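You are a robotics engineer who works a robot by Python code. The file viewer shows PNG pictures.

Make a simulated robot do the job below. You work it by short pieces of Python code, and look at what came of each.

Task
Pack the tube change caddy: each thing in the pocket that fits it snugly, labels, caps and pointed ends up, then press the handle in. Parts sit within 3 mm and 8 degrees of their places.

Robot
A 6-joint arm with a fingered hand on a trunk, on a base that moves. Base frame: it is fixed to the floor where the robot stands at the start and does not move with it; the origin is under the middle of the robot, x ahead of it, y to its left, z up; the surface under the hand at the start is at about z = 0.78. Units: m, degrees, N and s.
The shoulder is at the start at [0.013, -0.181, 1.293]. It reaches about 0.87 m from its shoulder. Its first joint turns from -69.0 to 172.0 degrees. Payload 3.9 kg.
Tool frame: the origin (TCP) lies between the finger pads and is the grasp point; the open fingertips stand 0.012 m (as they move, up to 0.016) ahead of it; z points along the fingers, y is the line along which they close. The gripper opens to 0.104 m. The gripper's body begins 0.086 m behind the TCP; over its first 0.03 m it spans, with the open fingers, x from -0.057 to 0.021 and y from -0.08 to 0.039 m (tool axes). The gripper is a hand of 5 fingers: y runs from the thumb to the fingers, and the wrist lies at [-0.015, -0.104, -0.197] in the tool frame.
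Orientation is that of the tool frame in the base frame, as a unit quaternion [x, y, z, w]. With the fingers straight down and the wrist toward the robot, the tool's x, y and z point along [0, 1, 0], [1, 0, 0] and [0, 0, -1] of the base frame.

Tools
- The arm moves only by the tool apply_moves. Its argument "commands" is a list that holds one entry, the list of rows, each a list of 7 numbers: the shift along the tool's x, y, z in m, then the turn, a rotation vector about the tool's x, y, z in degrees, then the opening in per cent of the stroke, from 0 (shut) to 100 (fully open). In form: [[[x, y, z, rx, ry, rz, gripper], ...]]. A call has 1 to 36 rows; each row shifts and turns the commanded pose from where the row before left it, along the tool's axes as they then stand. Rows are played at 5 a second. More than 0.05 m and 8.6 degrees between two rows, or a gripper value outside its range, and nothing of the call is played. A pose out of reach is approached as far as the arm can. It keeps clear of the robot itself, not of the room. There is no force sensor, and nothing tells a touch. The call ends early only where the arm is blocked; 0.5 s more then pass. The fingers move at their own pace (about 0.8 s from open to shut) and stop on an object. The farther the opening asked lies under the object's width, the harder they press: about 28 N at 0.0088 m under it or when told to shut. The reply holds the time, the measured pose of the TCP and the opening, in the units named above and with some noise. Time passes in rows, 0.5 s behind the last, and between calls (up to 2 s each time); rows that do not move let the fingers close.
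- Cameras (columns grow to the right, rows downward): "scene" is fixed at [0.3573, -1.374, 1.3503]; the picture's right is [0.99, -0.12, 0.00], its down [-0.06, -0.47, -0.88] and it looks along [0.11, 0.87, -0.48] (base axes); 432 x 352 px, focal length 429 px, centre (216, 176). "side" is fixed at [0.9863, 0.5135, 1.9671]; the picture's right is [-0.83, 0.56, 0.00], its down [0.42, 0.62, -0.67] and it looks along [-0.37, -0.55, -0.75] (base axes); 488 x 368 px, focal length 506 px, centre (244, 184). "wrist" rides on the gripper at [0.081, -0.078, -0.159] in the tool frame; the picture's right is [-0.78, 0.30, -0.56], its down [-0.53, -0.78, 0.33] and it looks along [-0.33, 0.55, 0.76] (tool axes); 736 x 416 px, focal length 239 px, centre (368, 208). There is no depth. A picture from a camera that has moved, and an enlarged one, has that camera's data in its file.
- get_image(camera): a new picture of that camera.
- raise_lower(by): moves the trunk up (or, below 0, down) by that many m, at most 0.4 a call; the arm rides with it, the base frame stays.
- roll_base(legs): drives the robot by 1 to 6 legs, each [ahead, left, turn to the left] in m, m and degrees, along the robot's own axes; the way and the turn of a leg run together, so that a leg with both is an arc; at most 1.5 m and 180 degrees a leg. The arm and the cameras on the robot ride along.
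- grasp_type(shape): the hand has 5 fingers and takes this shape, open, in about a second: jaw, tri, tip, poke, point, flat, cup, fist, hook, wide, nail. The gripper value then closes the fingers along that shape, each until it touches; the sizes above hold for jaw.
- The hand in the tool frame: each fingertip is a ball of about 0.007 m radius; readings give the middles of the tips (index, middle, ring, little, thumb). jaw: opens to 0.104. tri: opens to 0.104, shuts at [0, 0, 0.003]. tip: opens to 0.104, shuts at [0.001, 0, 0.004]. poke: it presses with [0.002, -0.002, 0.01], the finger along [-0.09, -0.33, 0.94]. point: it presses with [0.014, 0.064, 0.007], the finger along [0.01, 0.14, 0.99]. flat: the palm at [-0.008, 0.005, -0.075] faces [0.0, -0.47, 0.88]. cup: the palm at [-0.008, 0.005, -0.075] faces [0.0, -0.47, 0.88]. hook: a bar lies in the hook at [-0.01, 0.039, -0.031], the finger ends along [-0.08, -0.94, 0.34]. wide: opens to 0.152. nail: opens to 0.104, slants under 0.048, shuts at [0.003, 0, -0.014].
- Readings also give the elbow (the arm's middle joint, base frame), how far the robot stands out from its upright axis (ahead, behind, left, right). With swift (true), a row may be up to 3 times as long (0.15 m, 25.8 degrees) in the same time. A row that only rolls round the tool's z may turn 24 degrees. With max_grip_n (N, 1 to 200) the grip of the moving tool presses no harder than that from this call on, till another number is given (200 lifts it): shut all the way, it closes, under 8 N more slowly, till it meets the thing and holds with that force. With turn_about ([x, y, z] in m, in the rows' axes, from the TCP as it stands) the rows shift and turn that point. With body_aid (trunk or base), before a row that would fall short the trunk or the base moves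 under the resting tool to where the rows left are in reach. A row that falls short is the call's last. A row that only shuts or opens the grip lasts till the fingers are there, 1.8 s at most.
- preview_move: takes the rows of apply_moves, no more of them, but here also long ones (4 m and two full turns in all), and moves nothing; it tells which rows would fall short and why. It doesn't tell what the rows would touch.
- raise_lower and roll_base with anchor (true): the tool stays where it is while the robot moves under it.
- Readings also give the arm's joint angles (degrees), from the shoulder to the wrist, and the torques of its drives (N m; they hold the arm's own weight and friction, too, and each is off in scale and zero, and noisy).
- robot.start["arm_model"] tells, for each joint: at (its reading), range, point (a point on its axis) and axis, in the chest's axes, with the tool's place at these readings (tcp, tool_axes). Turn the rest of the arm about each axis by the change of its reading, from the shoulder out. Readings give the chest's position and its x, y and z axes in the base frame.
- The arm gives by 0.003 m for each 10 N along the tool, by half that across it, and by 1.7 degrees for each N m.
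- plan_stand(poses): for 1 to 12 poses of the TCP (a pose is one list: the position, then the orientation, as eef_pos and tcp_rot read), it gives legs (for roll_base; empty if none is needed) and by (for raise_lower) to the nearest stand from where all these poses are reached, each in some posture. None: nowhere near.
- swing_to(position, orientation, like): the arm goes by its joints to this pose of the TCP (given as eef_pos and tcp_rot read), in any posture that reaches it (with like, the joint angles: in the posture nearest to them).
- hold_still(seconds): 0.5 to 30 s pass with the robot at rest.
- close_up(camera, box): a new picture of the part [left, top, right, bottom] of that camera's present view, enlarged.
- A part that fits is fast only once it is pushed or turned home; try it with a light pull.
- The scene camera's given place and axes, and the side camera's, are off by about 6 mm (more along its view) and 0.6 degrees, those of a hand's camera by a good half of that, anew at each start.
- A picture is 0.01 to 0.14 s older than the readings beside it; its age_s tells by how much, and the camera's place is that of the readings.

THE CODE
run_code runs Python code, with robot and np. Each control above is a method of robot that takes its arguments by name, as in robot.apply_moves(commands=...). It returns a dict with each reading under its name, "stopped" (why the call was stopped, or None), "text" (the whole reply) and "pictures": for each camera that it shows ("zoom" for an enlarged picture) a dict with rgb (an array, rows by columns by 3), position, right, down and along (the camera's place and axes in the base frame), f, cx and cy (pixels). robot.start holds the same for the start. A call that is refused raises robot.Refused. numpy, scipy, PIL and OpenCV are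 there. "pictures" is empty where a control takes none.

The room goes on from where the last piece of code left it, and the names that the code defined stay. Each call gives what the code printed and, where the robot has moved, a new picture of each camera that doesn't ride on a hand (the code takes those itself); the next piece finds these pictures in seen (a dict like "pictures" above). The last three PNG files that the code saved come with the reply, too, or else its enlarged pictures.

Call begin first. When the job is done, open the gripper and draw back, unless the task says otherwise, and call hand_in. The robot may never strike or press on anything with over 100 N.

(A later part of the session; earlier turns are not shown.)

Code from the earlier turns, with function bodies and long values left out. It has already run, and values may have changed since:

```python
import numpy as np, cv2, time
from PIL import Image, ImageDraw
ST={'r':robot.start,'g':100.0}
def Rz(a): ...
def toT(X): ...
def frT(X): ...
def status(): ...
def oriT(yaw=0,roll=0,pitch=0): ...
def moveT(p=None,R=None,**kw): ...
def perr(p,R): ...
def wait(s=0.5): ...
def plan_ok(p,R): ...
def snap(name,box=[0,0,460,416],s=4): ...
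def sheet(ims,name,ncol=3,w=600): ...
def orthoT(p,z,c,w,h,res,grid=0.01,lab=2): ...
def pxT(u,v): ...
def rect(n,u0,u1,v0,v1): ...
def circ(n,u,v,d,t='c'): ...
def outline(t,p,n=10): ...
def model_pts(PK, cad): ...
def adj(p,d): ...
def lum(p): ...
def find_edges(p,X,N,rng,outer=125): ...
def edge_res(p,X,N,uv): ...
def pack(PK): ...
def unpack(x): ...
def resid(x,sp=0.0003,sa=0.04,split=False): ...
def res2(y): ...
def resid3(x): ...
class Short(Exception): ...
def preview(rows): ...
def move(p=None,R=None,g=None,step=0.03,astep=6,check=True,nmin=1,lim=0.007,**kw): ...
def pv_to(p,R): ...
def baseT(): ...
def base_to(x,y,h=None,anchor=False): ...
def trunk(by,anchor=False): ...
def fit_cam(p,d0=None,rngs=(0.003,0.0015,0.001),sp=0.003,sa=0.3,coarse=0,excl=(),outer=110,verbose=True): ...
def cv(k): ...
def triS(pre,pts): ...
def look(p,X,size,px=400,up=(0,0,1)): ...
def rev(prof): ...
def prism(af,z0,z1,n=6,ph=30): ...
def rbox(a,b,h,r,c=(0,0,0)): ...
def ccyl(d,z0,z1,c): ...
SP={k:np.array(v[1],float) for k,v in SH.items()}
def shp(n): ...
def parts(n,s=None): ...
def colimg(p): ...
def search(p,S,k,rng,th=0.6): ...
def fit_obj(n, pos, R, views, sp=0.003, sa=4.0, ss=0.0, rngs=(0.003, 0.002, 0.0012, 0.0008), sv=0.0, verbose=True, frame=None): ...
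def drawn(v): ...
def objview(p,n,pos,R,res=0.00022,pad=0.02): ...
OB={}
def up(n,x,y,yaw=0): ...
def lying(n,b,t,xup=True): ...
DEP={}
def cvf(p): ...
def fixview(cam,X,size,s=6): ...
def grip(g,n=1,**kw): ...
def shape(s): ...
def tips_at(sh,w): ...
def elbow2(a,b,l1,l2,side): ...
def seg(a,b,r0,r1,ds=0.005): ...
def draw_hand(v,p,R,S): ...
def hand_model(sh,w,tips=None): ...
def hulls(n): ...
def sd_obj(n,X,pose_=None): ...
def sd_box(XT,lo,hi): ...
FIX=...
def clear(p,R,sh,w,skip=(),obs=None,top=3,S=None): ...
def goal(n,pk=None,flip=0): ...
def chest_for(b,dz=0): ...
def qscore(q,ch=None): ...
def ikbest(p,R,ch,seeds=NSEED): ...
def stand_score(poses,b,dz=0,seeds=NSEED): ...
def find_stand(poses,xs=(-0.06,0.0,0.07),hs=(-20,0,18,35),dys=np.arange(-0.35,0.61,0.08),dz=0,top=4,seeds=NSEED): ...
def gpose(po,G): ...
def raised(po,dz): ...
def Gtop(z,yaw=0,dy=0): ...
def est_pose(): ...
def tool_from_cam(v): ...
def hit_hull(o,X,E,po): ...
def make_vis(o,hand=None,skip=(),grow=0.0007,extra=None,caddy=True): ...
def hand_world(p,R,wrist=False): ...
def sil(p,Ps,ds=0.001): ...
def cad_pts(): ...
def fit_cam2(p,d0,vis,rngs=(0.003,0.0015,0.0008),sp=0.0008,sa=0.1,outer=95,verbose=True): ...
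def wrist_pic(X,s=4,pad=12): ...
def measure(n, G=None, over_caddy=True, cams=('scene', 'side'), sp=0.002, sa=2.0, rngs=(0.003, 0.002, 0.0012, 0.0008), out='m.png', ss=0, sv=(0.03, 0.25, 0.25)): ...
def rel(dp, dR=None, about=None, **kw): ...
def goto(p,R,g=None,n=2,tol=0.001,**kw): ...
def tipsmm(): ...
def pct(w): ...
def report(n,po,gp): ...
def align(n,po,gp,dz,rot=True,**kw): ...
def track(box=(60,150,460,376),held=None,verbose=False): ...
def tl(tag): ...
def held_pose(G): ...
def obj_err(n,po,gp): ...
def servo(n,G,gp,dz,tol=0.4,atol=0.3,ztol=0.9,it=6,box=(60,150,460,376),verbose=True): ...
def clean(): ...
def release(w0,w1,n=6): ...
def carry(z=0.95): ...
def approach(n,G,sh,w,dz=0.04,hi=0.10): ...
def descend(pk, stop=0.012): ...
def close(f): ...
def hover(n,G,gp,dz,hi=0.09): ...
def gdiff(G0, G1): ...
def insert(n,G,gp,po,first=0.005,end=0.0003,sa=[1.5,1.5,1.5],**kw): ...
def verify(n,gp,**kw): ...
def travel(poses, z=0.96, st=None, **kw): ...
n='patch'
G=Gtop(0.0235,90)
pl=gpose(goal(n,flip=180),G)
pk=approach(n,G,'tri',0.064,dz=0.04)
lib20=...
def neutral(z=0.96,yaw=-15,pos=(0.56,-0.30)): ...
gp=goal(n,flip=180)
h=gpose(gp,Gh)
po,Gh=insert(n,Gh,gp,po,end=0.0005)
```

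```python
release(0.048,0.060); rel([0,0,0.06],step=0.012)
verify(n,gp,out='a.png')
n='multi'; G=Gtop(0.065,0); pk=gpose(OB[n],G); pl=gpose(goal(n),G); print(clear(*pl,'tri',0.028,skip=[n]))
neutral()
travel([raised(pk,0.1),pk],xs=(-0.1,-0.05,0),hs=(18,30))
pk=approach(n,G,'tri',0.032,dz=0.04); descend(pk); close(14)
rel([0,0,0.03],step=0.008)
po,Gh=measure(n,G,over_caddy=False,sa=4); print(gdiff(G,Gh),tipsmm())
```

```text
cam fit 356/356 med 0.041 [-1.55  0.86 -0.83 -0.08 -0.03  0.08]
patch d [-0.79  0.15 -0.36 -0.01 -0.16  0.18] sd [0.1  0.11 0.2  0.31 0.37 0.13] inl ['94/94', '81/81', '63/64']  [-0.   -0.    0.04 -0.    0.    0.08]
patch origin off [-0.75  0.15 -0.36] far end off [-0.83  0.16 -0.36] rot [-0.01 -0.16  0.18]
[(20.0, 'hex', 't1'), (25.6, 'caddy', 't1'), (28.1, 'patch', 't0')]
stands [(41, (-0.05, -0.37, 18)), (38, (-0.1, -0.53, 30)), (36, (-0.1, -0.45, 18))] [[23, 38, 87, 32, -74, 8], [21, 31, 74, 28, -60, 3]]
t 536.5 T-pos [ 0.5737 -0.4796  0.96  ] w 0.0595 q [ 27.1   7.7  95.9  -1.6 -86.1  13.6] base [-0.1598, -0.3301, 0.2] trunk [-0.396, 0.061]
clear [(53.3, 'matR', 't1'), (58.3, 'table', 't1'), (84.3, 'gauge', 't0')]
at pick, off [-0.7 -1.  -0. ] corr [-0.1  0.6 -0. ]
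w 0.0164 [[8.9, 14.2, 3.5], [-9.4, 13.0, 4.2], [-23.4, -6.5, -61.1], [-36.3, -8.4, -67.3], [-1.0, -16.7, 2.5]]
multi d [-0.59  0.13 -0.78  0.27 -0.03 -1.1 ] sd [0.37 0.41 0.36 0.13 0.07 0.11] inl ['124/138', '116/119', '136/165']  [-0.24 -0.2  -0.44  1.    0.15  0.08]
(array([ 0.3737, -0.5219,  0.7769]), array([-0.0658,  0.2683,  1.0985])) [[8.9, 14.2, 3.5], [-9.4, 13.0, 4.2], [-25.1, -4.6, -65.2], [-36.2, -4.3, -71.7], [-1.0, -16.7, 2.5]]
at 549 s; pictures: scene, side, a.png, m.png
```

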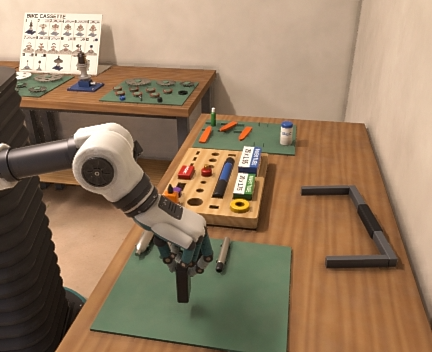

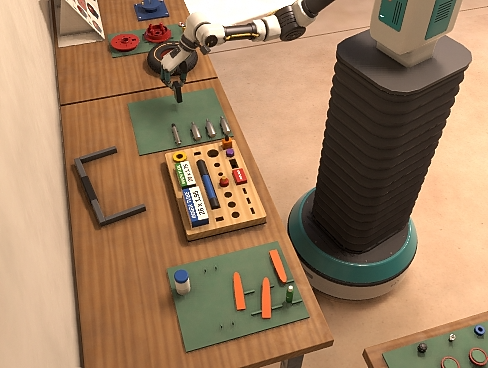

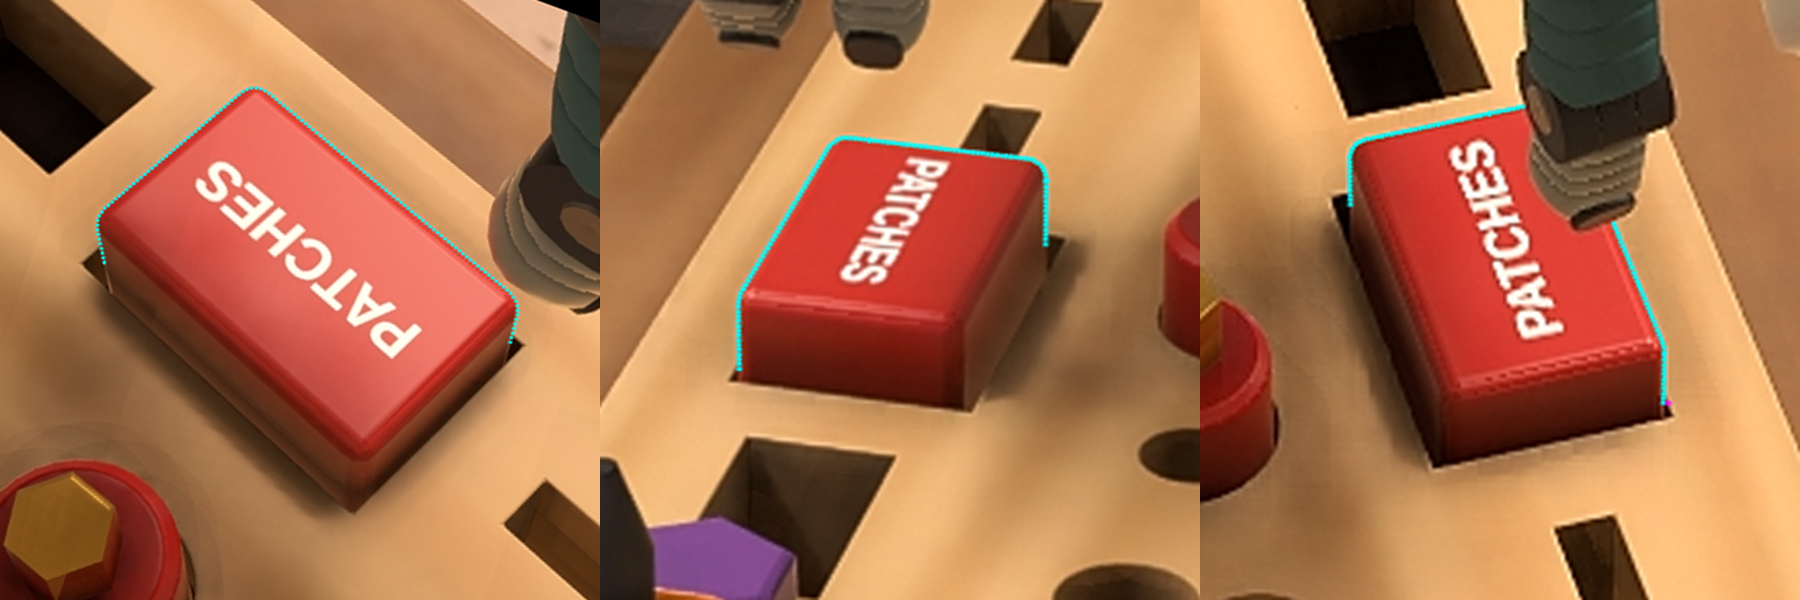

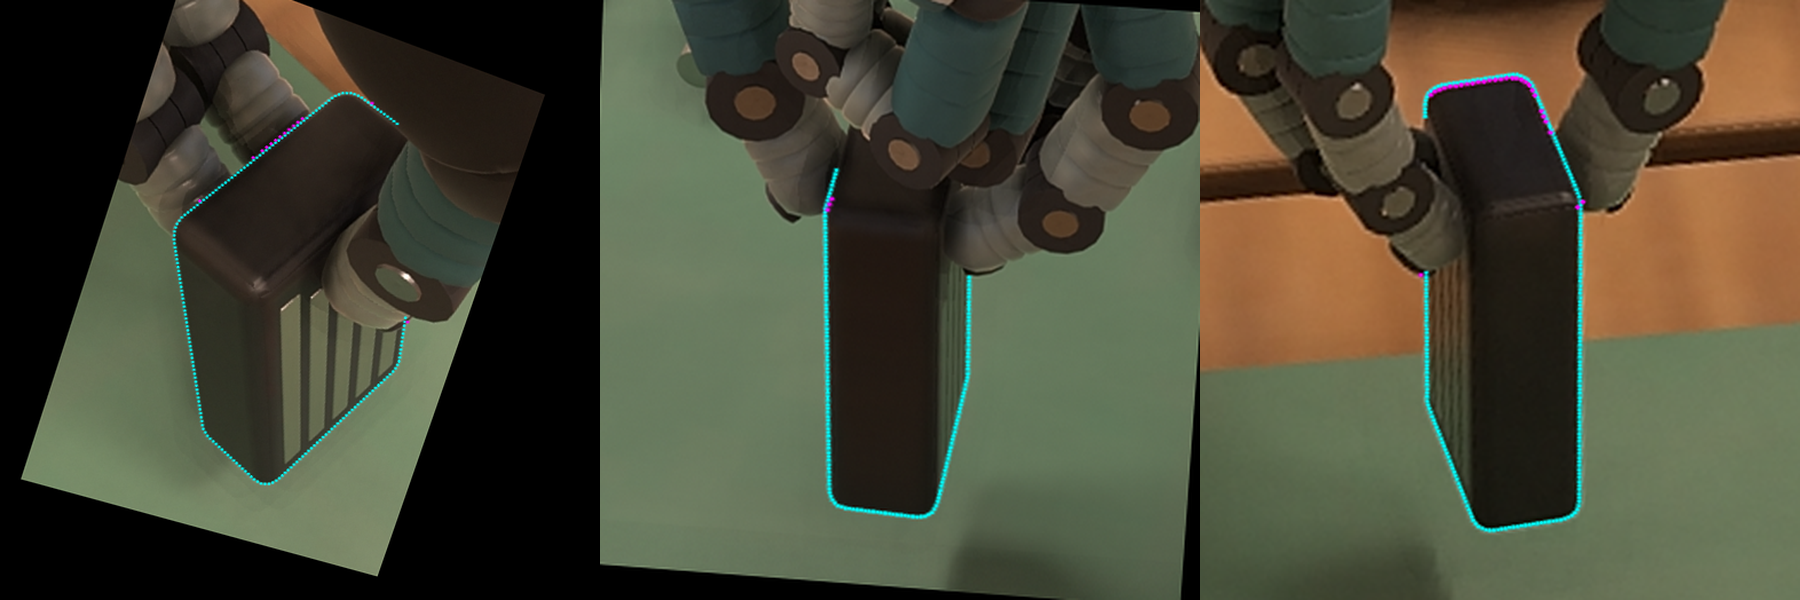

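```python
gp=goal(n); h=gpose(gp,Gh)
carry(0.975); moveT([0.56,-0.6,0.975],oriT(3)); base_to(-0.14,-0.02,18); status()
hover(n,Gh,gp,DEP[n]+0.010)
po,Gh=measure(n,Gh,ss=[.3,.3,.5]); report(n,po,gp); print(Gh[0]*1000,tipsmm()); SP[n]=ST['s']
po=servo(n,Gh,gp,DEP[n]+0.002,tol=0.55,atol=0.6,it=5)
po,Gh=insert(n,Gh,gp,po,end=0.0)
```

```text
t 553.5 T-pos [ 0.4701 -0.2551  0.9735] w 0.0148 q [ 18.4  32.3 103.5  21.8 -84.2  19.7] base [-0.1363, 0.0314, -0.6] trunk [-0.396, 0.061]
  cam fit 142/144 med 0.035 [-0.28  1.01  0.64 -0.06 -0.01 -0.1 ]
multi d [-0.3   0.12  0.33  0.17 -0.94  1.01] sd [0.09 0.11 0.21 0.16 0.05 0.1 ] inl ['122/132', '115/134', '150/155'] ('s', array([19.5, 39.6, 71.8])) [-0.01 -0.   -0.25  0.29  0.24 -0.25]
multi origin off [ 1.11 -1.5  37.63] far end off [-0.02 -1.4  37.63] rot [-0.09 -0.9   1.23]
[ 1.3782 -0.1154 65.4317] [[7.6, 12.2, 4.6], [-9.4, 13.0, 4.2], [-24.6, -3.9, -66.2], [-36.2, -4.3, -71.7], [-1.0, -16.7, 2.5]]
  servo [ 1.06 -1.52 37.68] [-0.11 -0.89  1.2 ]
  servo [-0.13  0.52 29.25] [ 0.26 -0.17 -0.19]
  cam fit 139/143 med 0.040 [ 0.23  0.04 -0.4  -0.01  0.01 -0.09]
multi d [-0.   -0.31 -0.15 -0.28  0.34  0.14] sd [0.13 0.13 0.2  0.19 0.09 0.12] inl ['79/87', '84/88', '89/107']  [-0.   -0.   -0.2   0.13  0.03 -0.11]
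 entered [ 1.02 -0.42 23.59] [-0.02  0.17 -0.01] slip [-0.49 -0.21  0.15] [ 0.34 -0.28 -0.14]
  cam fit 114/118 med 0.036 [-1.36  0.96 -0.23  0.05 -0.08 -0.08]
multi d [-0.03  0.22  0.15 -0.51 -0.22 -0.34] sd [0.16 0.2  0.19 0.39 0.22 0.18] inl ['61/70', '46/46', '69/73']  [-0.   -0.   -0.1   0.12  0.07 -0.07]
 down [0.29 0.25 1.08] [-0.52 -0.02 -0.3 ] slip [-0.1   0.1  -0.15] [-0.22 -0.5   0.35] w 0.0148
at 563 s; pictures: scene, side, m.png
```

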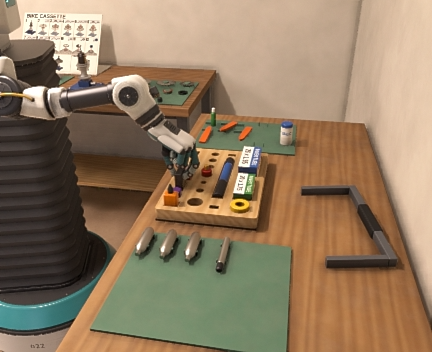

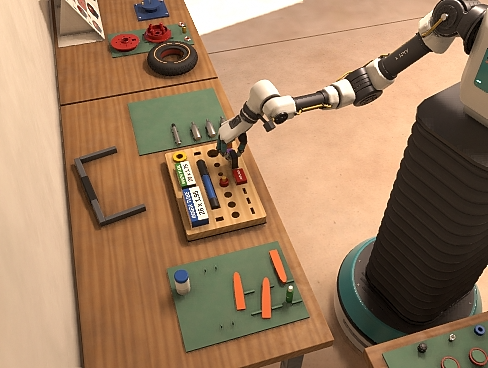

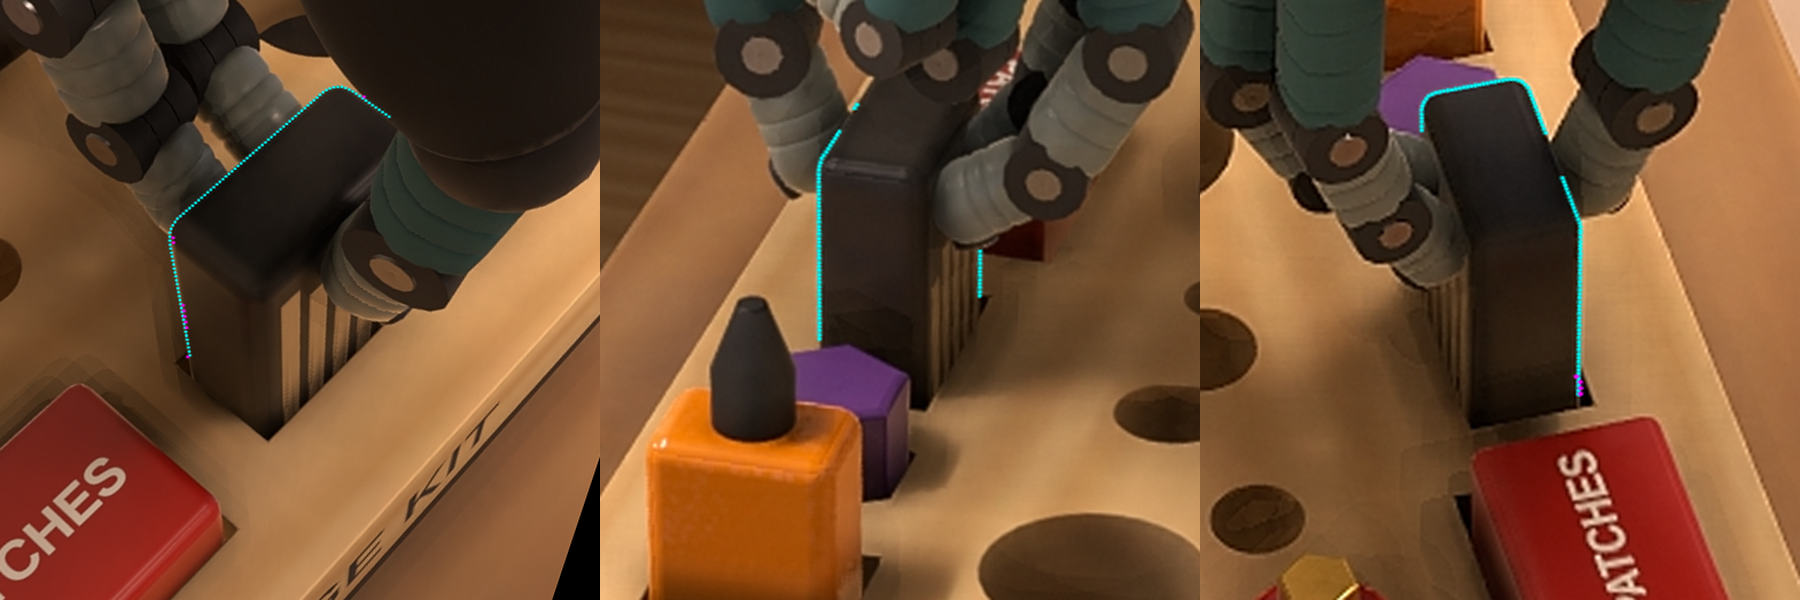

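```python
rel([0,0,-0.001],check=False); wait(0.5)
release(0.015,0.028); rel([0,0,0.06],step=0.012)
verify(n,gp,out='a.png')
Image.fromarray(np.hstack([orthoT(cv(k),0.796,[0.56,-0.51],0.13,0.22,0.0002) for k in ['R0','R2']])).save('b.png')
```

```text
cam fit 256/257 med 0.045 [-0.73  0.76 -0.7   0.01 -0.04 -0.15]
multi d [ 0.33  0.15  0.03 -0.05 -0.29 -0.  ] sd [0.11 0.17 0.19 0.35 0.15 0.11] inl ['66/74', '102/104', '100/105']  [-0.    0.   -0.14  0.15 -0.02 -0.19]
multi origin off [0.51 0.12 0.03] far end off [0.15 0.18 0.03] rot [-0.05 -0.29 -0.  ]
at 568 s; pictures: scene, side, a.png, b.png
```

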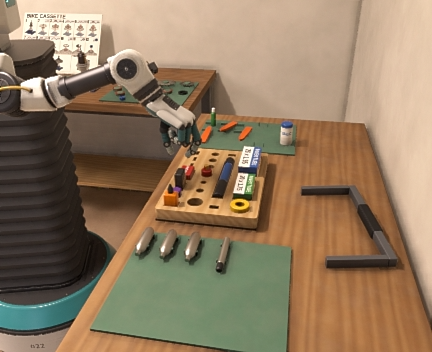

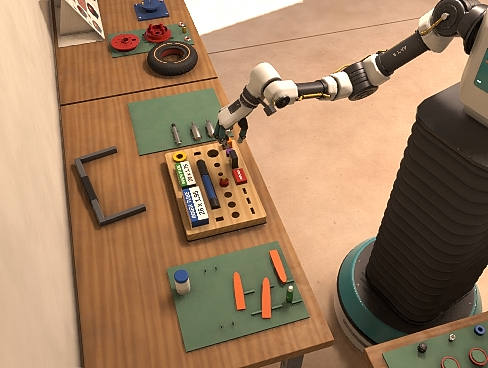

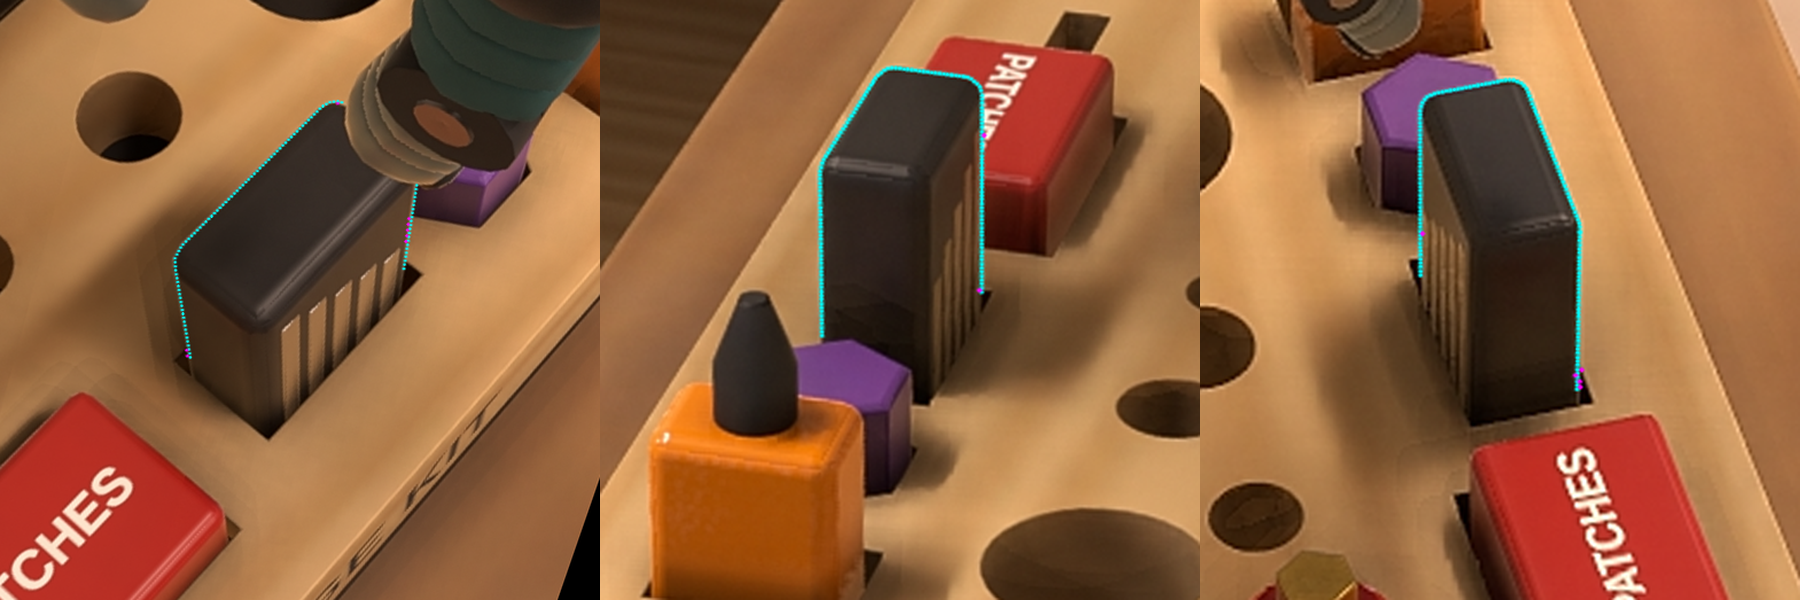

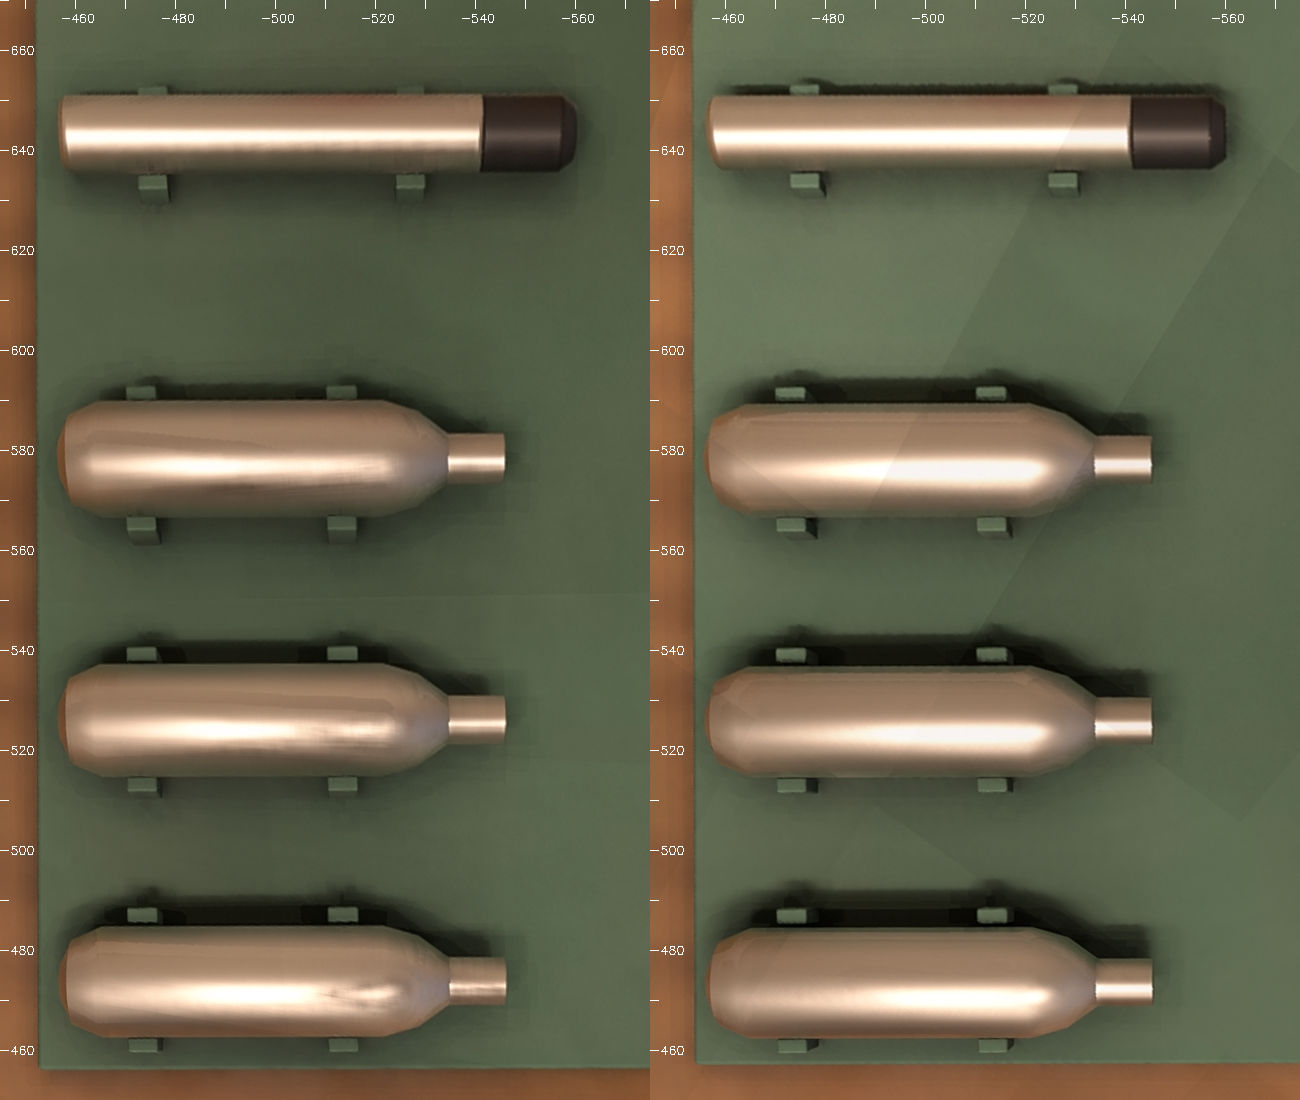

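```python
for nm,x,o0,o1,ys,zt in [('g',0.6444,.0074,.0106,(-.4755,-.527),.7945),('c3',0.5778,.0114,.0146,(-.4735,-.5135),.7965),('c2',0.526,.0114,.0146,(-.4735,-.5135),.7965),('c1',0.474,.0114,.0146,(-.4735,-.5135),.7965)]:
    for j,y in enumerate(ys):
        FIX['tab%s_%dn'%(nm,j)]=([x-o1,y-.003,.78],[x-o0,y+.003,zt]); FIX['tab%s_%df'%(nm,j)]=([x+o0,y-.003,.78],[x+o1,y+.003,zt])
lying('gauge',[644.3,-457.2,793.8],[644.6,-560,793.8]);lying('co1',[473.7,-457.8,797.9],[473.9,-545,797.9]);lying('co2',[525.6,-457.7,797.9],[525.9,-545,797.9]);lying('co3',[577.5,-457.6,797.9],[577.9,-545,797.9])
def Gslant(s,th,opt='A',h=0.0):
    t=np.radians(th); z=np.array([-np.sin(t),0,-np.cos(t)]); x=np.array([np.cos(t),0,-np.sin(t)])*(1 if opt=='A' else -1)
    R=np.c_[x,np.cross(z,x),z]; return np.array([h,0,s])-z*0.0035,R
def selfclear(n,G,sh,w):
    S,lab=hand_model(sh,w); k=~np.isin(lab,['t0','t4']+(['t1'] if sh=='tri' else [])); X=S[k,:3]@G[1].T+G[0]
    d=sd_obj(n,X,(np.zeros(3),np.eye(3)))-S[k,3]; return round(float(d.min())*1000,1),str(lab[k][d.argmin()])
def place_flip(G,yaw):
    # turn of the upright thing that gives the tool's y this heading
    return yaw-np.degrees(np.arctan2(G[1][1,1],G[1][0,1]))
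sim=dict(OB)
for n,w,ss_,h in [('gauge',0.022,[0.057,0.084],0.001),('co3',0.030,[0.043,0.062],0.0)]:
    for s in ss_:
        for th in [50,55,60,65,70]:
            G=Gslant(s,th,'A',h); pk=gpose(sim[n],G)
            print(n,s,th,'self',selfclear(n,G,'tip',w),'pick',clear(*pk,'tip',w,skip=[n],obs=sim,top=3))
            print('      place',[(yaw,clear(*gpose(goal(n,flip=place_flip(G,yaw)),G),'tip',w-.002,skip=[n],obs=sim,top=1)[0]) for yaw in [0,20,40,60,90]])
    sim[n]=goal(n)
```

```text
gauge 0.057 50 self (0.1, 'f2') pick [(-2.0, 'matR', 'f3'), (3.0, 'table', 'f3'), (5.1, 'tabg_1n', 't4')]
      place [(0, (15.0, 'infl', 'f4')), (20, (6.6, 'infl', 'f0')), (40, (1.4, 'infl', 'f0')), (60, (-2.5, 'multi', 'f4')), (90, (2.6, 'infl', 'f0'))]
gauge 0.057 55 self (3.8, 'f2') pick [(0.5, 'matR', 't4'), (5.3, 'tabg_1n', 't4'), (5.5, 'table', 't4')]
      place [(0, (13.9, 'infl', 'f4')), (20, (6.2, 'infl', 'f0')), (40, (-0.1, 'infl', 'f0')), (60, (-4.8, 'multi', 'f4')), (90, (-0.4, 'multi', 'f4'))]
gauge 0.057 60 self (6.7, 'f3') pick [(0.5, 'matR', 't4'), (5.3, 'tabg_1n', 't4'), (5.5, 'table', 't4')]
      place [(0, (13.7, 'infl', 'f4')), (20, (5.6, 'infl', 'f0')), (40, (-1.2, 'infl', 'f0')), (60, (-6.8, 'multi', 'f4')), (90, (-4.2, 'multi', 'f4'))]
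gauge 0.057 65 self (9.1, 'f3') pick [(0.5, 'matR', 't4'), (5.3, 'tabg_1n', 't4'), (5.5, 'table', 't4')]
      place [(0, (1.6, 'caddy', 'cam')), (20, (2.9, 'infl', 'f0')), (40, (-2.1, 'infl', 'f0')), (60, (-7.9, 'multi', 'f4')), (90, (-8.3, 'multi', 'f4'))]
gauge 0.057 70 self (11.2, 'f3') pick [(0.5, 'matR', 't4'), (5.3, 'tabg_1n', 't4'), (5.5, 'table', 't4')]
      place [(0, (-14.9, 'caddy', 'cam')), (20, (2.4, 'infl', 'f0')), (40, (-4.0, 'infl', 'f0')), (60, (-7.8, 'multi', 'f4')), (90, (-12.4, 'multi', 'f4'))]
gauge 0.084 50 self (10.5, 'f1') pick [(-2.0, 'matR', 'f3'), (3.0, 'table', 'f3'), (6.6, 'tabg_1n', 't4')]
      place [(0, (23.5, 'multi', 't4')), (20, (21.9, 'multi', 't4')), (40, (20.6, 'multi', 't4')), (60, (19.6, 'multi', 'f4')), (90, (21.1, 'infl', 't0'))]
gauge 0.084 55 self (11.5, 'f1') pick [(0.5, 'matR', 't4'), (5.5, 'table', 't4'), (6.6, 'tabg_1n', 't4')]
      place [(0, (23.5, 'multi', 't4')), (20, (21.6, 'multi', 't4')), (40, (19.7, 'multi', 'f4')), (60, (18.0, 'multi', 'f4')), (90, (21.1, 'infl', 't0'))]
gauge 0.084 60 self (12.1, 'f1') pick [(0.5, 'matR', 't4'), (5.5, 'table', 't4'), (6.6, 'tabg_1n', 't4')]
      place [(0, (23.5, 'multi', 't4')), (20, (21.4, 'multi', 't4')), (40, (18.6, 'multi', 'f4')), (60, (16.3, 'multi', 'f4')), (90, (20.3, 'multi', 'f4'))]
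gauge 0.084 65 self (12.6, 'f1') pick [(0.5, 'matR', 't4'), (5.5, 'table', 't4'), (6.6, 'tabg_1n', 't4')]
      place [(0, (23.5, 'multi', 't4')), (20, (21.1, 'multi', 't4')), (40, (17.5, 'multi', 'f4')), (60, (14.4, 'multi', 'f4')), (90, (17.4, 'multi', 'f4'))]
gauge 0.084 70 self (14.3, 'f1') pick [(0.5, 'matR', 't4'), (5.5, 'table', 't4'), (6.6, 'tabg_1n', 't4')]
      place [(0, (12.1, 'caddy', 'cam')), (20, (20.9, 'multi', 't4')), (40, (16.3, 'multi', 'f4')), (60, (12.2, 'multi', 'f4')), (90, (14.4, 'multi', 'f4'))]
co3 0.043 50 self (1.0, 'f2') pick [(1.1, 'matR', 'f3'), (5.6, 'tabc3_1f', 't0'), (5.6, 'tabc3_1n', 't4')]
      place [(0, (5.7, 'pump', 'f0')), (20, (7.5, 'caddy', 't4')), (40, (7.5, 'caddy', 't4')), (60, (7.5, 'caddy', 't4')), (90, (1.4, 'infl', 't4'))]
co3 0.043 55 self (2.2, 'f3') pick [(3.8, 'matR', 't0'), (5.6, 'tabc3_1f', 't0'), (5.6, 'tabc3_1n', 't4')]
      place [(0, (4.8, 'pump', 'f0')), (20, (7.5, 'caddy', 't4')), (40, (7.5, 'caddy', 't4')), (60, (7.5, 'caddy', 't4')), (90, (1.4, 'infl', 't4'))]
co3 0.043 60 self (3.3, 'f3') pick [(3.8, 'matR', 't0'), (5.6, 'tabc3_1f', 't0'), (5.6, 'tabc3_1n', 't4')]
      place [(0, (3.9, 'pump', 'f0')), (20, (7.5, 'caddy', 't4')), (40, (7.5, 'caddy', 't4')), (60, (7.5, 'caddy', 't4')), (90, (1.1, 'infl', 't4'))]
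co3 0.043 65 self (6.9, 'f3') pick [(3.9, 'matR', 't0'), (5.6, 'tabc3_1f', 't0'), (5.7, 'tabc3_1n', 't4')]
      place [(0, (3.0, 'pump', 'f0')), (20, (7.4, 'caddy', 't4')), (40, (7.4, 'caddy', 't4')), (60, (7.4, 'caddy', 't4')), (90, (0.8, 'infl', 't4'))]
co3 0.043 70 self (9.3, 'f1') pick [(3.9, 'matR', 't0'), (5.6, 'tabc3_1f', 't0'), (5.7, 'tabc3_1n', 't4')]
      place [(0, (0.4, 'matL', 'cam')), (20, (7.1, 'table', 'cam')), (40, (7.4, 'caddy', 't4')), (60, (7.4, 'caddy', 't4')), (90, (0.9, 'infl', 't4'))]
co3 0.062 50 self (7.0, 'f1') pick [(1.1, 'matR', 'f3'), (1.7, 'tabc3_1n', 't4'), (2.0, 'tabc3_1f', 't0')]
      place [(0, (22.3, 'pump', 'f0')), (20, (24.1, 'pump', 't0')), (40, (22.2, 'infl', 't4')), (60, (15.4, 'infl', 't4')), (90, (7.1, 'infl', 't4'))]
co3 0.062 55 self (7.9, 'f2') pick [(1.7, 'tabc3_1n', 't4'), (2.0, 'tabc3_1f', 't0'), (3.8, 'matR', 't0')]
      place [(0, (21.2, 'pump', 'f0')), (20, (24.1, 'pump', 't0')), (40, (22.2, 'infl', 't4')), (60, (15.4, 'infl', 't4')), (90, (7.2, 'infl', 't4'))]
co3 0.062 60 self (8.5, 'f2') pick [(1.7, 'tabc3_1n', 't4'), (2.0, 'tabc3_1f', 't0'), (3.8, 'matR', 't0')]
      place [(0, (20.2, 'pump', 'f0')), (20, (23.3, 'pump', 'f0')), (40, (22.2, 'infl', 't4')), (60, (15.4, 'infl', 't4')), (90, (7.3, 'infl', 't4'))]
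co3 0.062 65 self (11.9, 'f2') pick [(1.7, 'tabc3_1n', 't4'), (2.0, 'tabc3_1f', 't0'), (3.9, 'matR', 't0')]
      place [(0, (19.0, 'pump', 'f0')), (20, (22.4, 'pump', 'f0')), (40, (22.1, 'infl', 't4')), (60, (15.4, 'infl', 't4')), (90, (7.3, 'infl', 't4'))]
co3 0.062 70 self (14.1, 'f1') pick [(1.6, 'tabc3_1n', 't4'), (2.0, 'tabc3_1f', 't0'), (3.9, 'matR', 't0')]
      place [(0, (14.9, 'levA', 'cam')), (20, (21.3, 'pump', 'f0')), (40, (22.1, 'infl', 't4')), (60, (15.4, 'infl', 't4')), (90, (7.4, 'infl', 't4'))]
at 568 s; pictures: none, as the robot has not moved
```

```python
n='gauge'; G=Gslant(0.085,60,'A',0.001); pk=gpose(OB[n],G)
print('pick',find_stand([raised(pk,0.12),pk],xs=(-0.1,-0.03,0.04),hs=(0,18,35),top=2))
for yaw in [0,30,60,90]:
    pl=gpose(goal(n,flip=place_flip(G,yaw)),G)
    print(yaw,find_stand([raised(pl,0.08),pl],xs=(-0.18,-0.1,-0.03,0.04),hs=(-20,0,18,35),top=2))
G3=Gslant(0.044,63,'A',0.0)
for yaw in [10,35,60]:
    pl=gpose(goal('co1',flip=place_flip(G3,yaw)),G3)
    print('co1',yaw,find_stand([raised(pl,0.08),pl],xs=(-0.18,-0.1,-0.03,0.04),hs=(-20,0,18,35),top=2))
```

```text
pick [(np.float64(16.6), (-0.1, -0.57, 35), [[30, 25, 72, 28, -57, 36], [34, 21, 46, 33, -37, 22]]), (np.float64(16.6), (-0.1, -0.49, 35), [[23, 36, 75, 41, -54, 35], [28, 29, 50, 46, -39, 16]])]
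0 [(32.6, (-0.1, 0.05, 35), [[5, 36, 86, -30, -82, 15], [6, 30, 72, -38, -72, 23]]), (32.0, (-0.1, 0.03, 35), [[8, 33, 85, -33, -83, 13], [8, 27, 71, -41, -73, 22]])]
30 [(np.float64(37.3), (-0.1, -0.05, 35), [[-4, 32, 101, -29, -65, 1], [-4, 26, 87, -40, -53, 10]]), (np.float64(32.1), (-0.18, -0.05, 35), [[10, 31, 83, -28, -56, -3], [11, 26, 68, -40, -44, 8]])]
60 [(np.float64(26.6), (-0.03, -0.05, 18), [[-8, 23, 116, 0, -42, -46], [-9, 17, 103, -4, -28, -48]]), (np.float64(26.5), (-0.1, -0.05, 18), [[5, 22, 103, 6, -42, -54], [4, 17, 91, 4, -28, -56]])]
90 [(np.float64(33.0), (-0.03, 0.03, 0), [[13, 32, 98, 75, -56, -114], [13, 28, 86, 79, -53, -128]]), (np.float64(32.0), (-0.03, 0.05, 0), [[14, 35, 96, 79, -55, -116], [14, 30, 83, 83, -53, -131]])]
co1 10 [(np.float64(13.4), (-0.18, 0.05, 35), [[30, 14, 52, -58, -65, 16], [35, 13, 28, -69, -56, 36]]), (np.float64(13.4), (-0.1, 0.04, 35), [[17, 10, 74, -58, -73, 10], [18, 9, 57, -64, -66, 25]])]
co1 35 [(np.float64(13.4), (-0.18, -0.12, 35), [[31, 2, 54, -65, -49, 6], [34, 4, 31, -82, -43, 31]]), (np.float64(13.4), (-0.18, -0.04, 35), [[22, 10, 66, -54, -48, 0], [24, 10, 47, -70, -40, 22]])]
co1 60 [(np.float64(12.6), (0.04, 0.05, 35), [[-35, 27, 119, -45, -38, 5], [-32, 22, 101, -66, -27, 24]]), (np.float64(12.3), (0.04, 0.04, 35), [[-33, 24, 119, -44, -38, 0], [-30, 20, 101, -65, -27, 21]])]
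at 568 s; pictures: none, as the robot has not moved
```

```python
n='gauge'; G=Gslant(0.085,60,'A',0.001); pk=gpose(OB[n],G)
neutral(); base_to(-0.05,-0.55,33); status()
print(stand_score([ST['cmd'],raised(pk,0.12),pk],baseT()))
pk=approach(n,G,'tip',0.024,dz=0.025)
po,_=measure(n,None,sp=0.001,sa=[.5,.1,.5],rngs=(.0015,.001,.0008)); print(toT(po[0])*1000,toT(po[1][:,2]),'tool off',toT(ST['tool'][0]-pk[0])*1000,tipsmm())
```

```text
t 576.5 T-pos [ 0.5889 -0.4976  0.9598] w 0.0276 q [ 27.1   7.4  95.7  -2.2 -86.1  13.8] base [-0.2111, -0.5164, 16.1] trunk [-0.396, 0.061]
(np.float64(16.56365177245628), [array([ 27.2975,   7.8494,  95.0012,  -1.6165, -85.6491,  13.8603]), array([ 19.1749,  26.0793,  87.8358,  26.6829, -60.3546,  42.6223]), array([ 19.9437,  20.252 ,  67.1085,  27.5391, -42.0517,  32.0825])])
clear [(0.5, 'matR', 't4'), (5.5, 'table', 't4'), (8.0, 'tabg_1n', 't4')]
  cam fit: too few edges
gauge d [ 0.67  0.01 -0.08  0.26  0.    0.04] sd [0.1  0.15 0.22 0.12 0.1  0.05] inl ['177/190', '4/4', '142/162']  [-0.    0.01  0.09 -0.16 -0.43 -0.24]
[ 644.919  -457.1894  794.0463] [ 0.0037 -1.     -0.0046] tool off [ 1.4102 -0.8257 26.0941] [[-0.5, 18.8, 4.2], [-9.5, -4.2, -46.9], [-25.0, -6.2, -55.2], [-36.2, -7.9, -62.1], [-0.3, -20.5, 1.9]]
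at 583 s; pictures: scene, side, m.png
```

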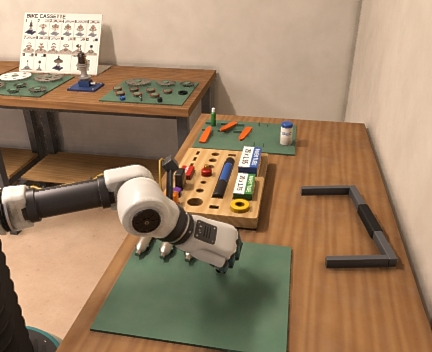

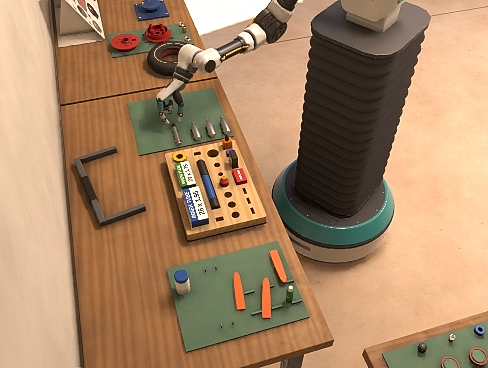

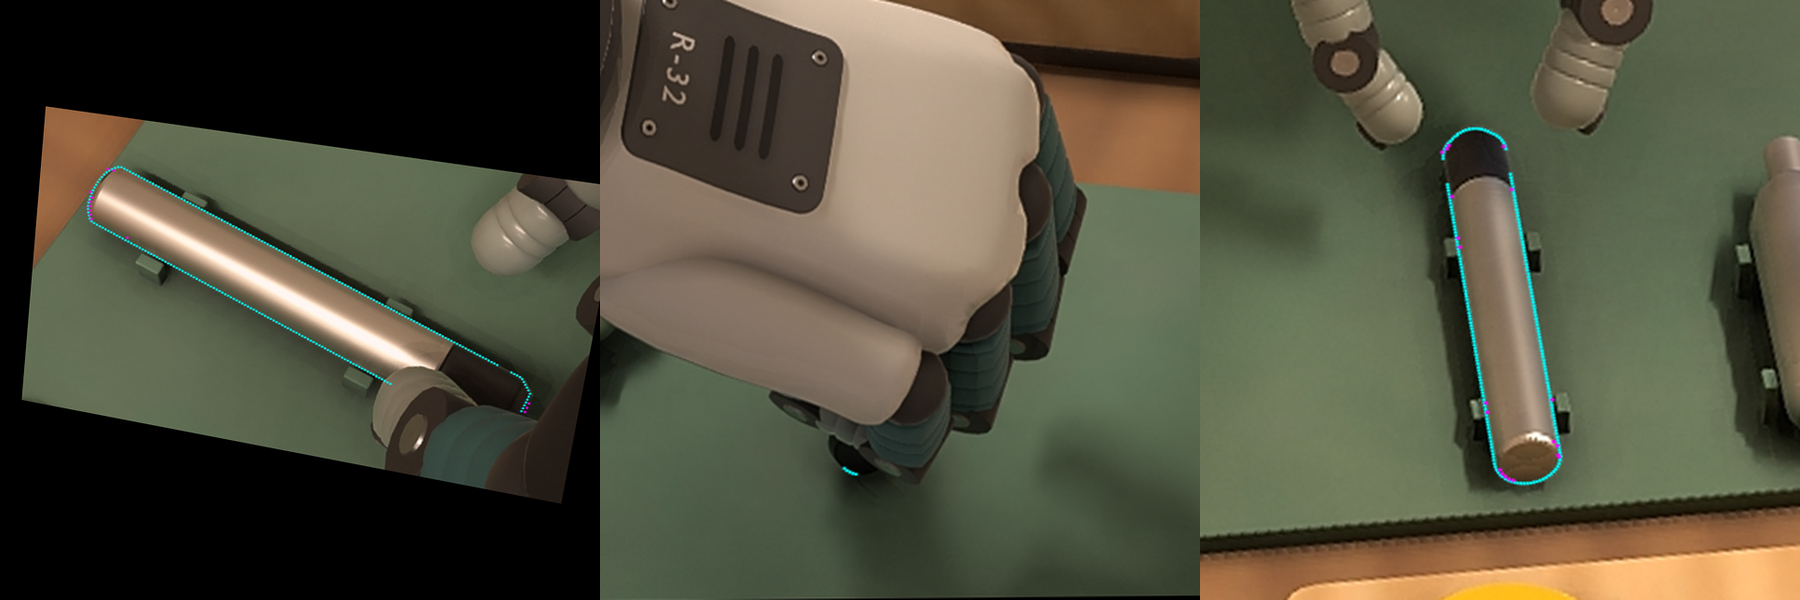

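```python
OB[n]=po; pk=gpose(po,G)
rel(pk[0]+frT([0.0005,0,0])-ST['tool'][0],step=0.005,check=False); wait(0.7); print(toT(est_pose()[0]-pk[0])*1000,tipsmm())
close(12)
rel([0,0,0.025],step=0.005)
po,Gh=measure(n,G,over_caddy=False,sa=[5,.1,4],rngs=(.005,.003,.0015,.001,.0008)); print(gdiff(G,Gh),tipsmm(),toT(po[1][:,2]))
```

```text
[ 0.004  -0.9001  0.4412] [[-0.5, 18.8, 4.2], [-9.5, -4.2, -46.9], [-25.0, -6.2, -55.2], [-36.2, -7.9, -62.1], [0.2, -19.0, 3.5]]
w 0.0071 [[2.9, 10.0, 3.6], [-9.1, -4.2, -53.7], [-24.8, -7.0, -61.8], [-35.6, -6.9, -65.5], [1.9, -11.3, 3.5]]
gauge d [ 0.07 -1.5  -2.23 -3.89 -0.    0.55] sd [0.41 0.46 0.41 0.12 0.1  0.06] inl ['130/145', '0/0', '135/145']  [ 0.14  0.02  0.    0.   -0.36  1.42]
(array([-4.9484, -0.6643,  5.2495]), array([ 0.3175, -3.8898, -0.4769])) [[1.2, 10.4, 4.5], [-8.6, -3.7, -58.5], [-25.4, -4.5, -65.0], [-37.3, -6.4, -71.2], [1.5, -11.1, 3.3]] [ 0.019  -0.9975  0.0687]
at 589 s; pictures: scene, side, m.png
```

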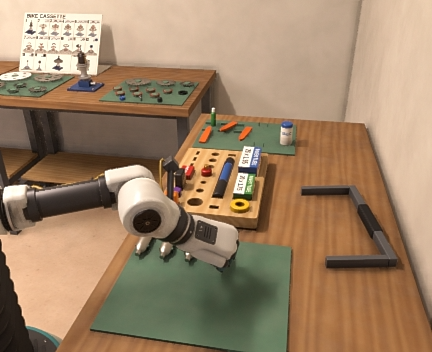

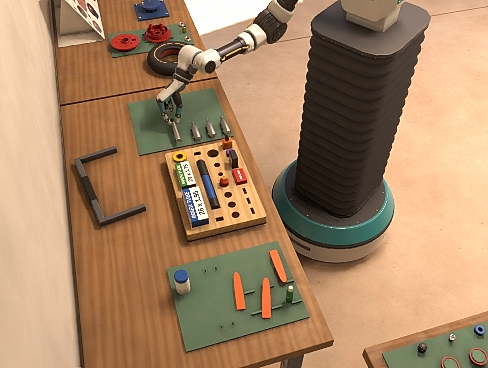

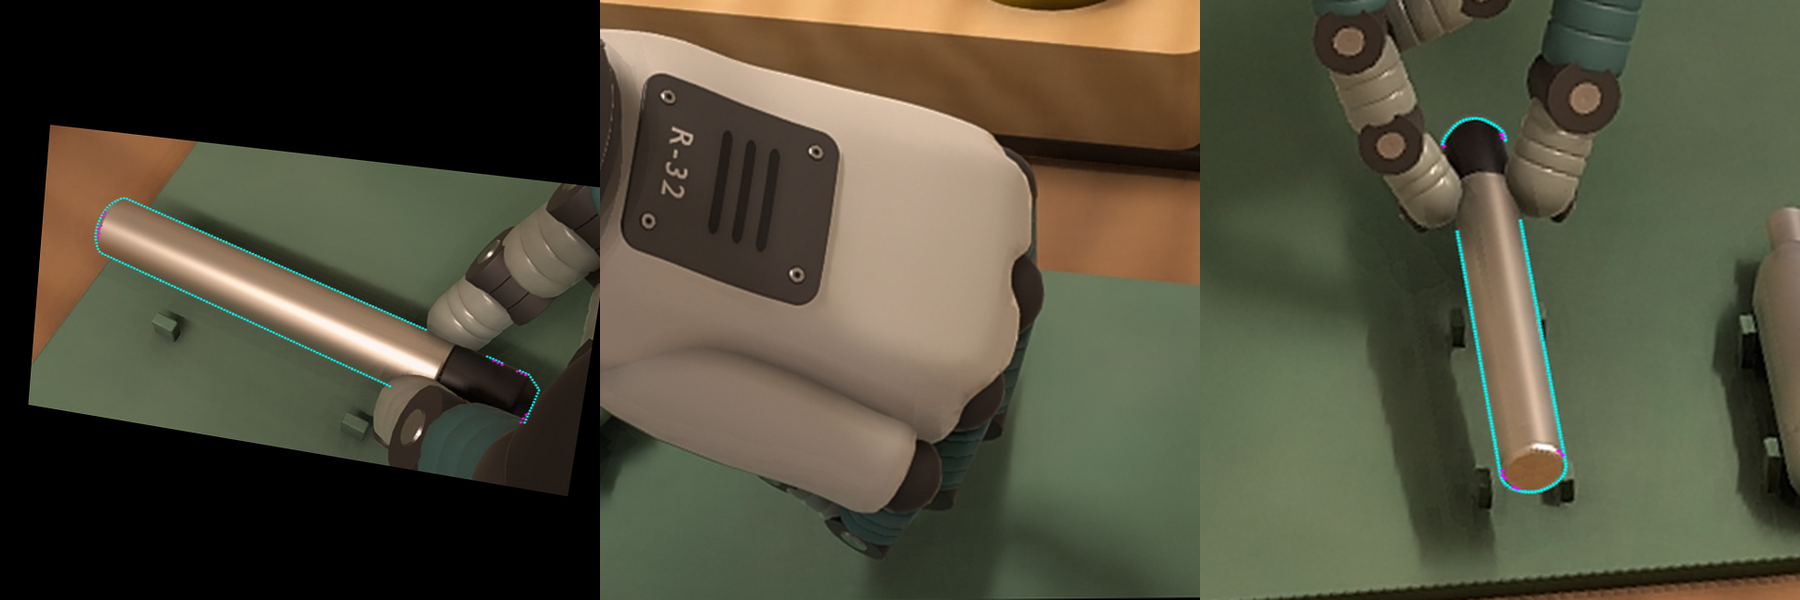

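```python
def tips_in_obj(G): T=np.array(ST['r']['fingertips'])[[0,4]]; return np.round((T@G[1].T+G[0])*1000,1).tolist()
print(tips_in_obj(Gh))
wait(5); rel([0,0,0.02],step=0.005)
po,G2=measure(n,Gh,over_caddy=False,sa=[3,.1,2]); print(gdiff(Gh,G2),tipsmm(),tips_in_obj(G2),ST['r']['gripper_width']); Gh=G2
```

```text
[[2.2, -10.2, 82.2], [3.3, 11.3, 82.4]]
gauge d [ 0.39  0.91 -0.72 -0.77 -0.   -0.64] sd [0.4  0.46 0.33 0.11 0.1  0.06] inl ['170/177', '0/0', '145/147']  [ 0.07  0.26 -0.    0.   -0.76  0.92]
(array([-0.1078,  1.1781,  1.8619]), array([-0.3144, -0.7734,  0.5579])) [[1.8, 10.6, 5.0], [-8.6, -3.7, -58.5], [-25.4, -4.5, -65.0], [-37.3, -6.4, -71.2], [2.4, -12.4, 3.4]] [[2.6, -10.2, 82.3], [4.2, 12.8, 82.8]] 0.006
at 596 s; pictures: scene, side, m.png
```

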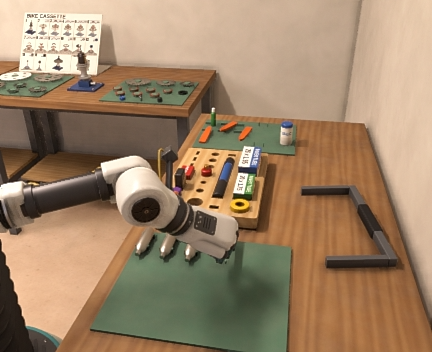

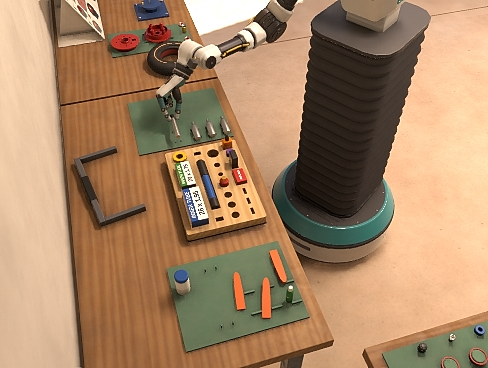

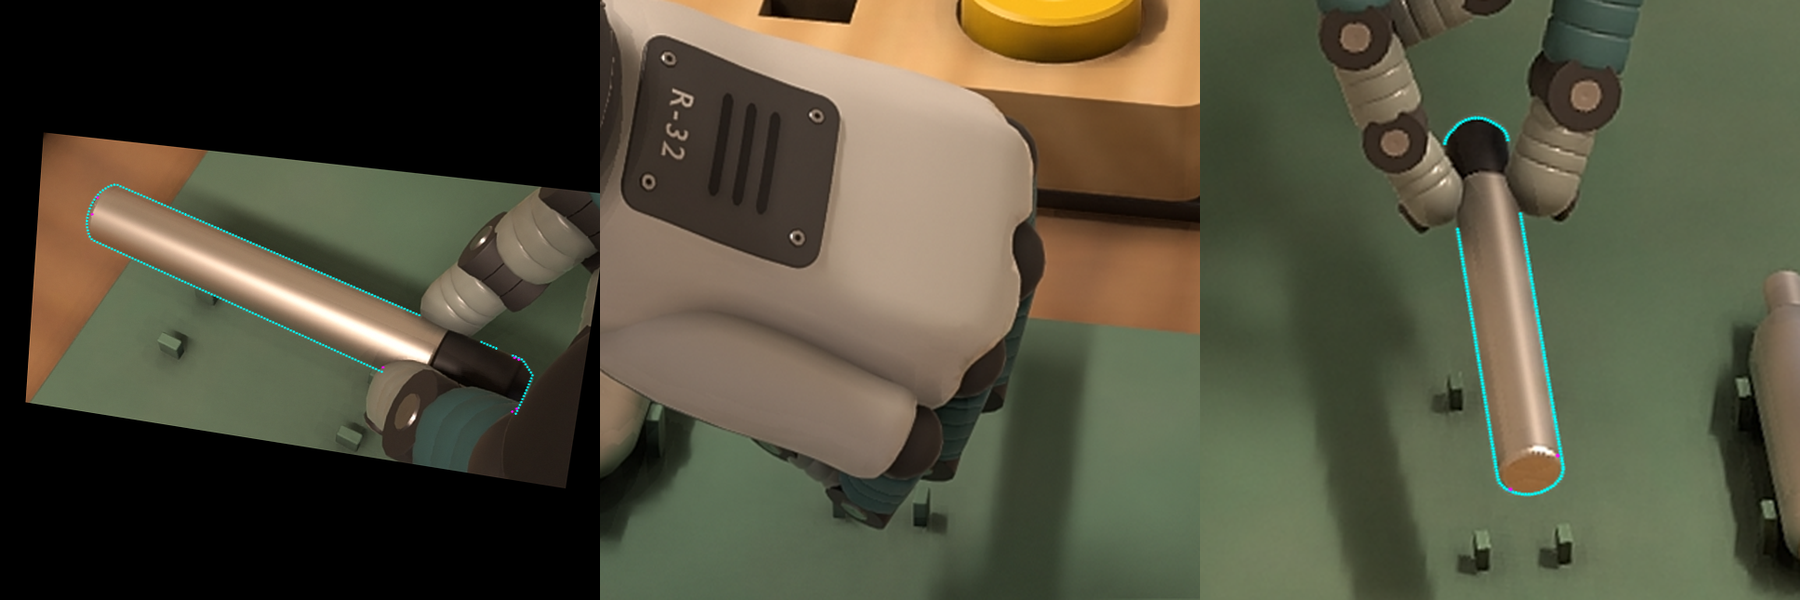

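```python
gp=goal(n,flip=place_flip(Gh,20)); h=gpose(gp,Gh)
print(stand_score([raised(h,0.12),h],(-0.09,-0.03,34)))
carry(0.92); moveT([0.60,-0.70,0.985],h[1]); status()
base_to(-0.09,-0.03,34); status()
hover(n,Gh,gp,DEP[n]+0.012)
po,G2=measure(n,Gh,sa=[4,4,.1],rngs=(.005,.003,.0015,.001,.0008)); report(n,po,gp); print(gdiff(Gh,G2),tips_in_obj(G2),ST['r']['gripper_width']); Gh=G2
```

```text
(35.509385230786194, [array([  1.4304,  34.0723, 105.7551, -23.3037, -79.4906,   1.019 ]), array([ -0.8337,  25.1477,  87.2665, -36.0632, -61.764 ,  11.7797])])
t 600.6 T-pos [ 0.6005 -0.7007  0.9869] w 0.0061 q [ 13.3  14.7  97.6 -39.8 -76.8  -8.3] base [-0.2111, -0.5164, 16.1] trunk [-0.396, 0.061]
t 604.0 T-pos [ 0.5578 -0.1758  0.986 ] w 0.0051 q [ 13.3  14.6  97.6 -39.8 -76.8  -8.3] base [-0.094, -0.0077, 16.4] trunk [-0.396, 0.061]
  cam fit 271/282 med 0.051 [ 0.4   0.45  0.63  0.05 -0.02 -0.02]
gauge d [-1.03  0.7  -0.06  3.04 -0.39  0.  ] sd [0.14 0.15 0.1  0.12 0.07 0.1 ] inl ['174/175', '175/178', '70/71']  [ 0.   -0.    0.11  0.08 -0.1   0.03]
gauge origin off [ 0.09  3.19 41.8 ] far end off [-0.73 -2.35 41.65] rot [ 3.08 -0.45 -0.04]
(array([ 2.4445,  1.0163, -3.6095]), array([-0.8051,  2.7171,  1.1625])) [[2.2, -11.2, 82.0], [3.1, 12.6, 82.8]] 0.0051
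at 608 s; pictures: scene, side, m.png
```

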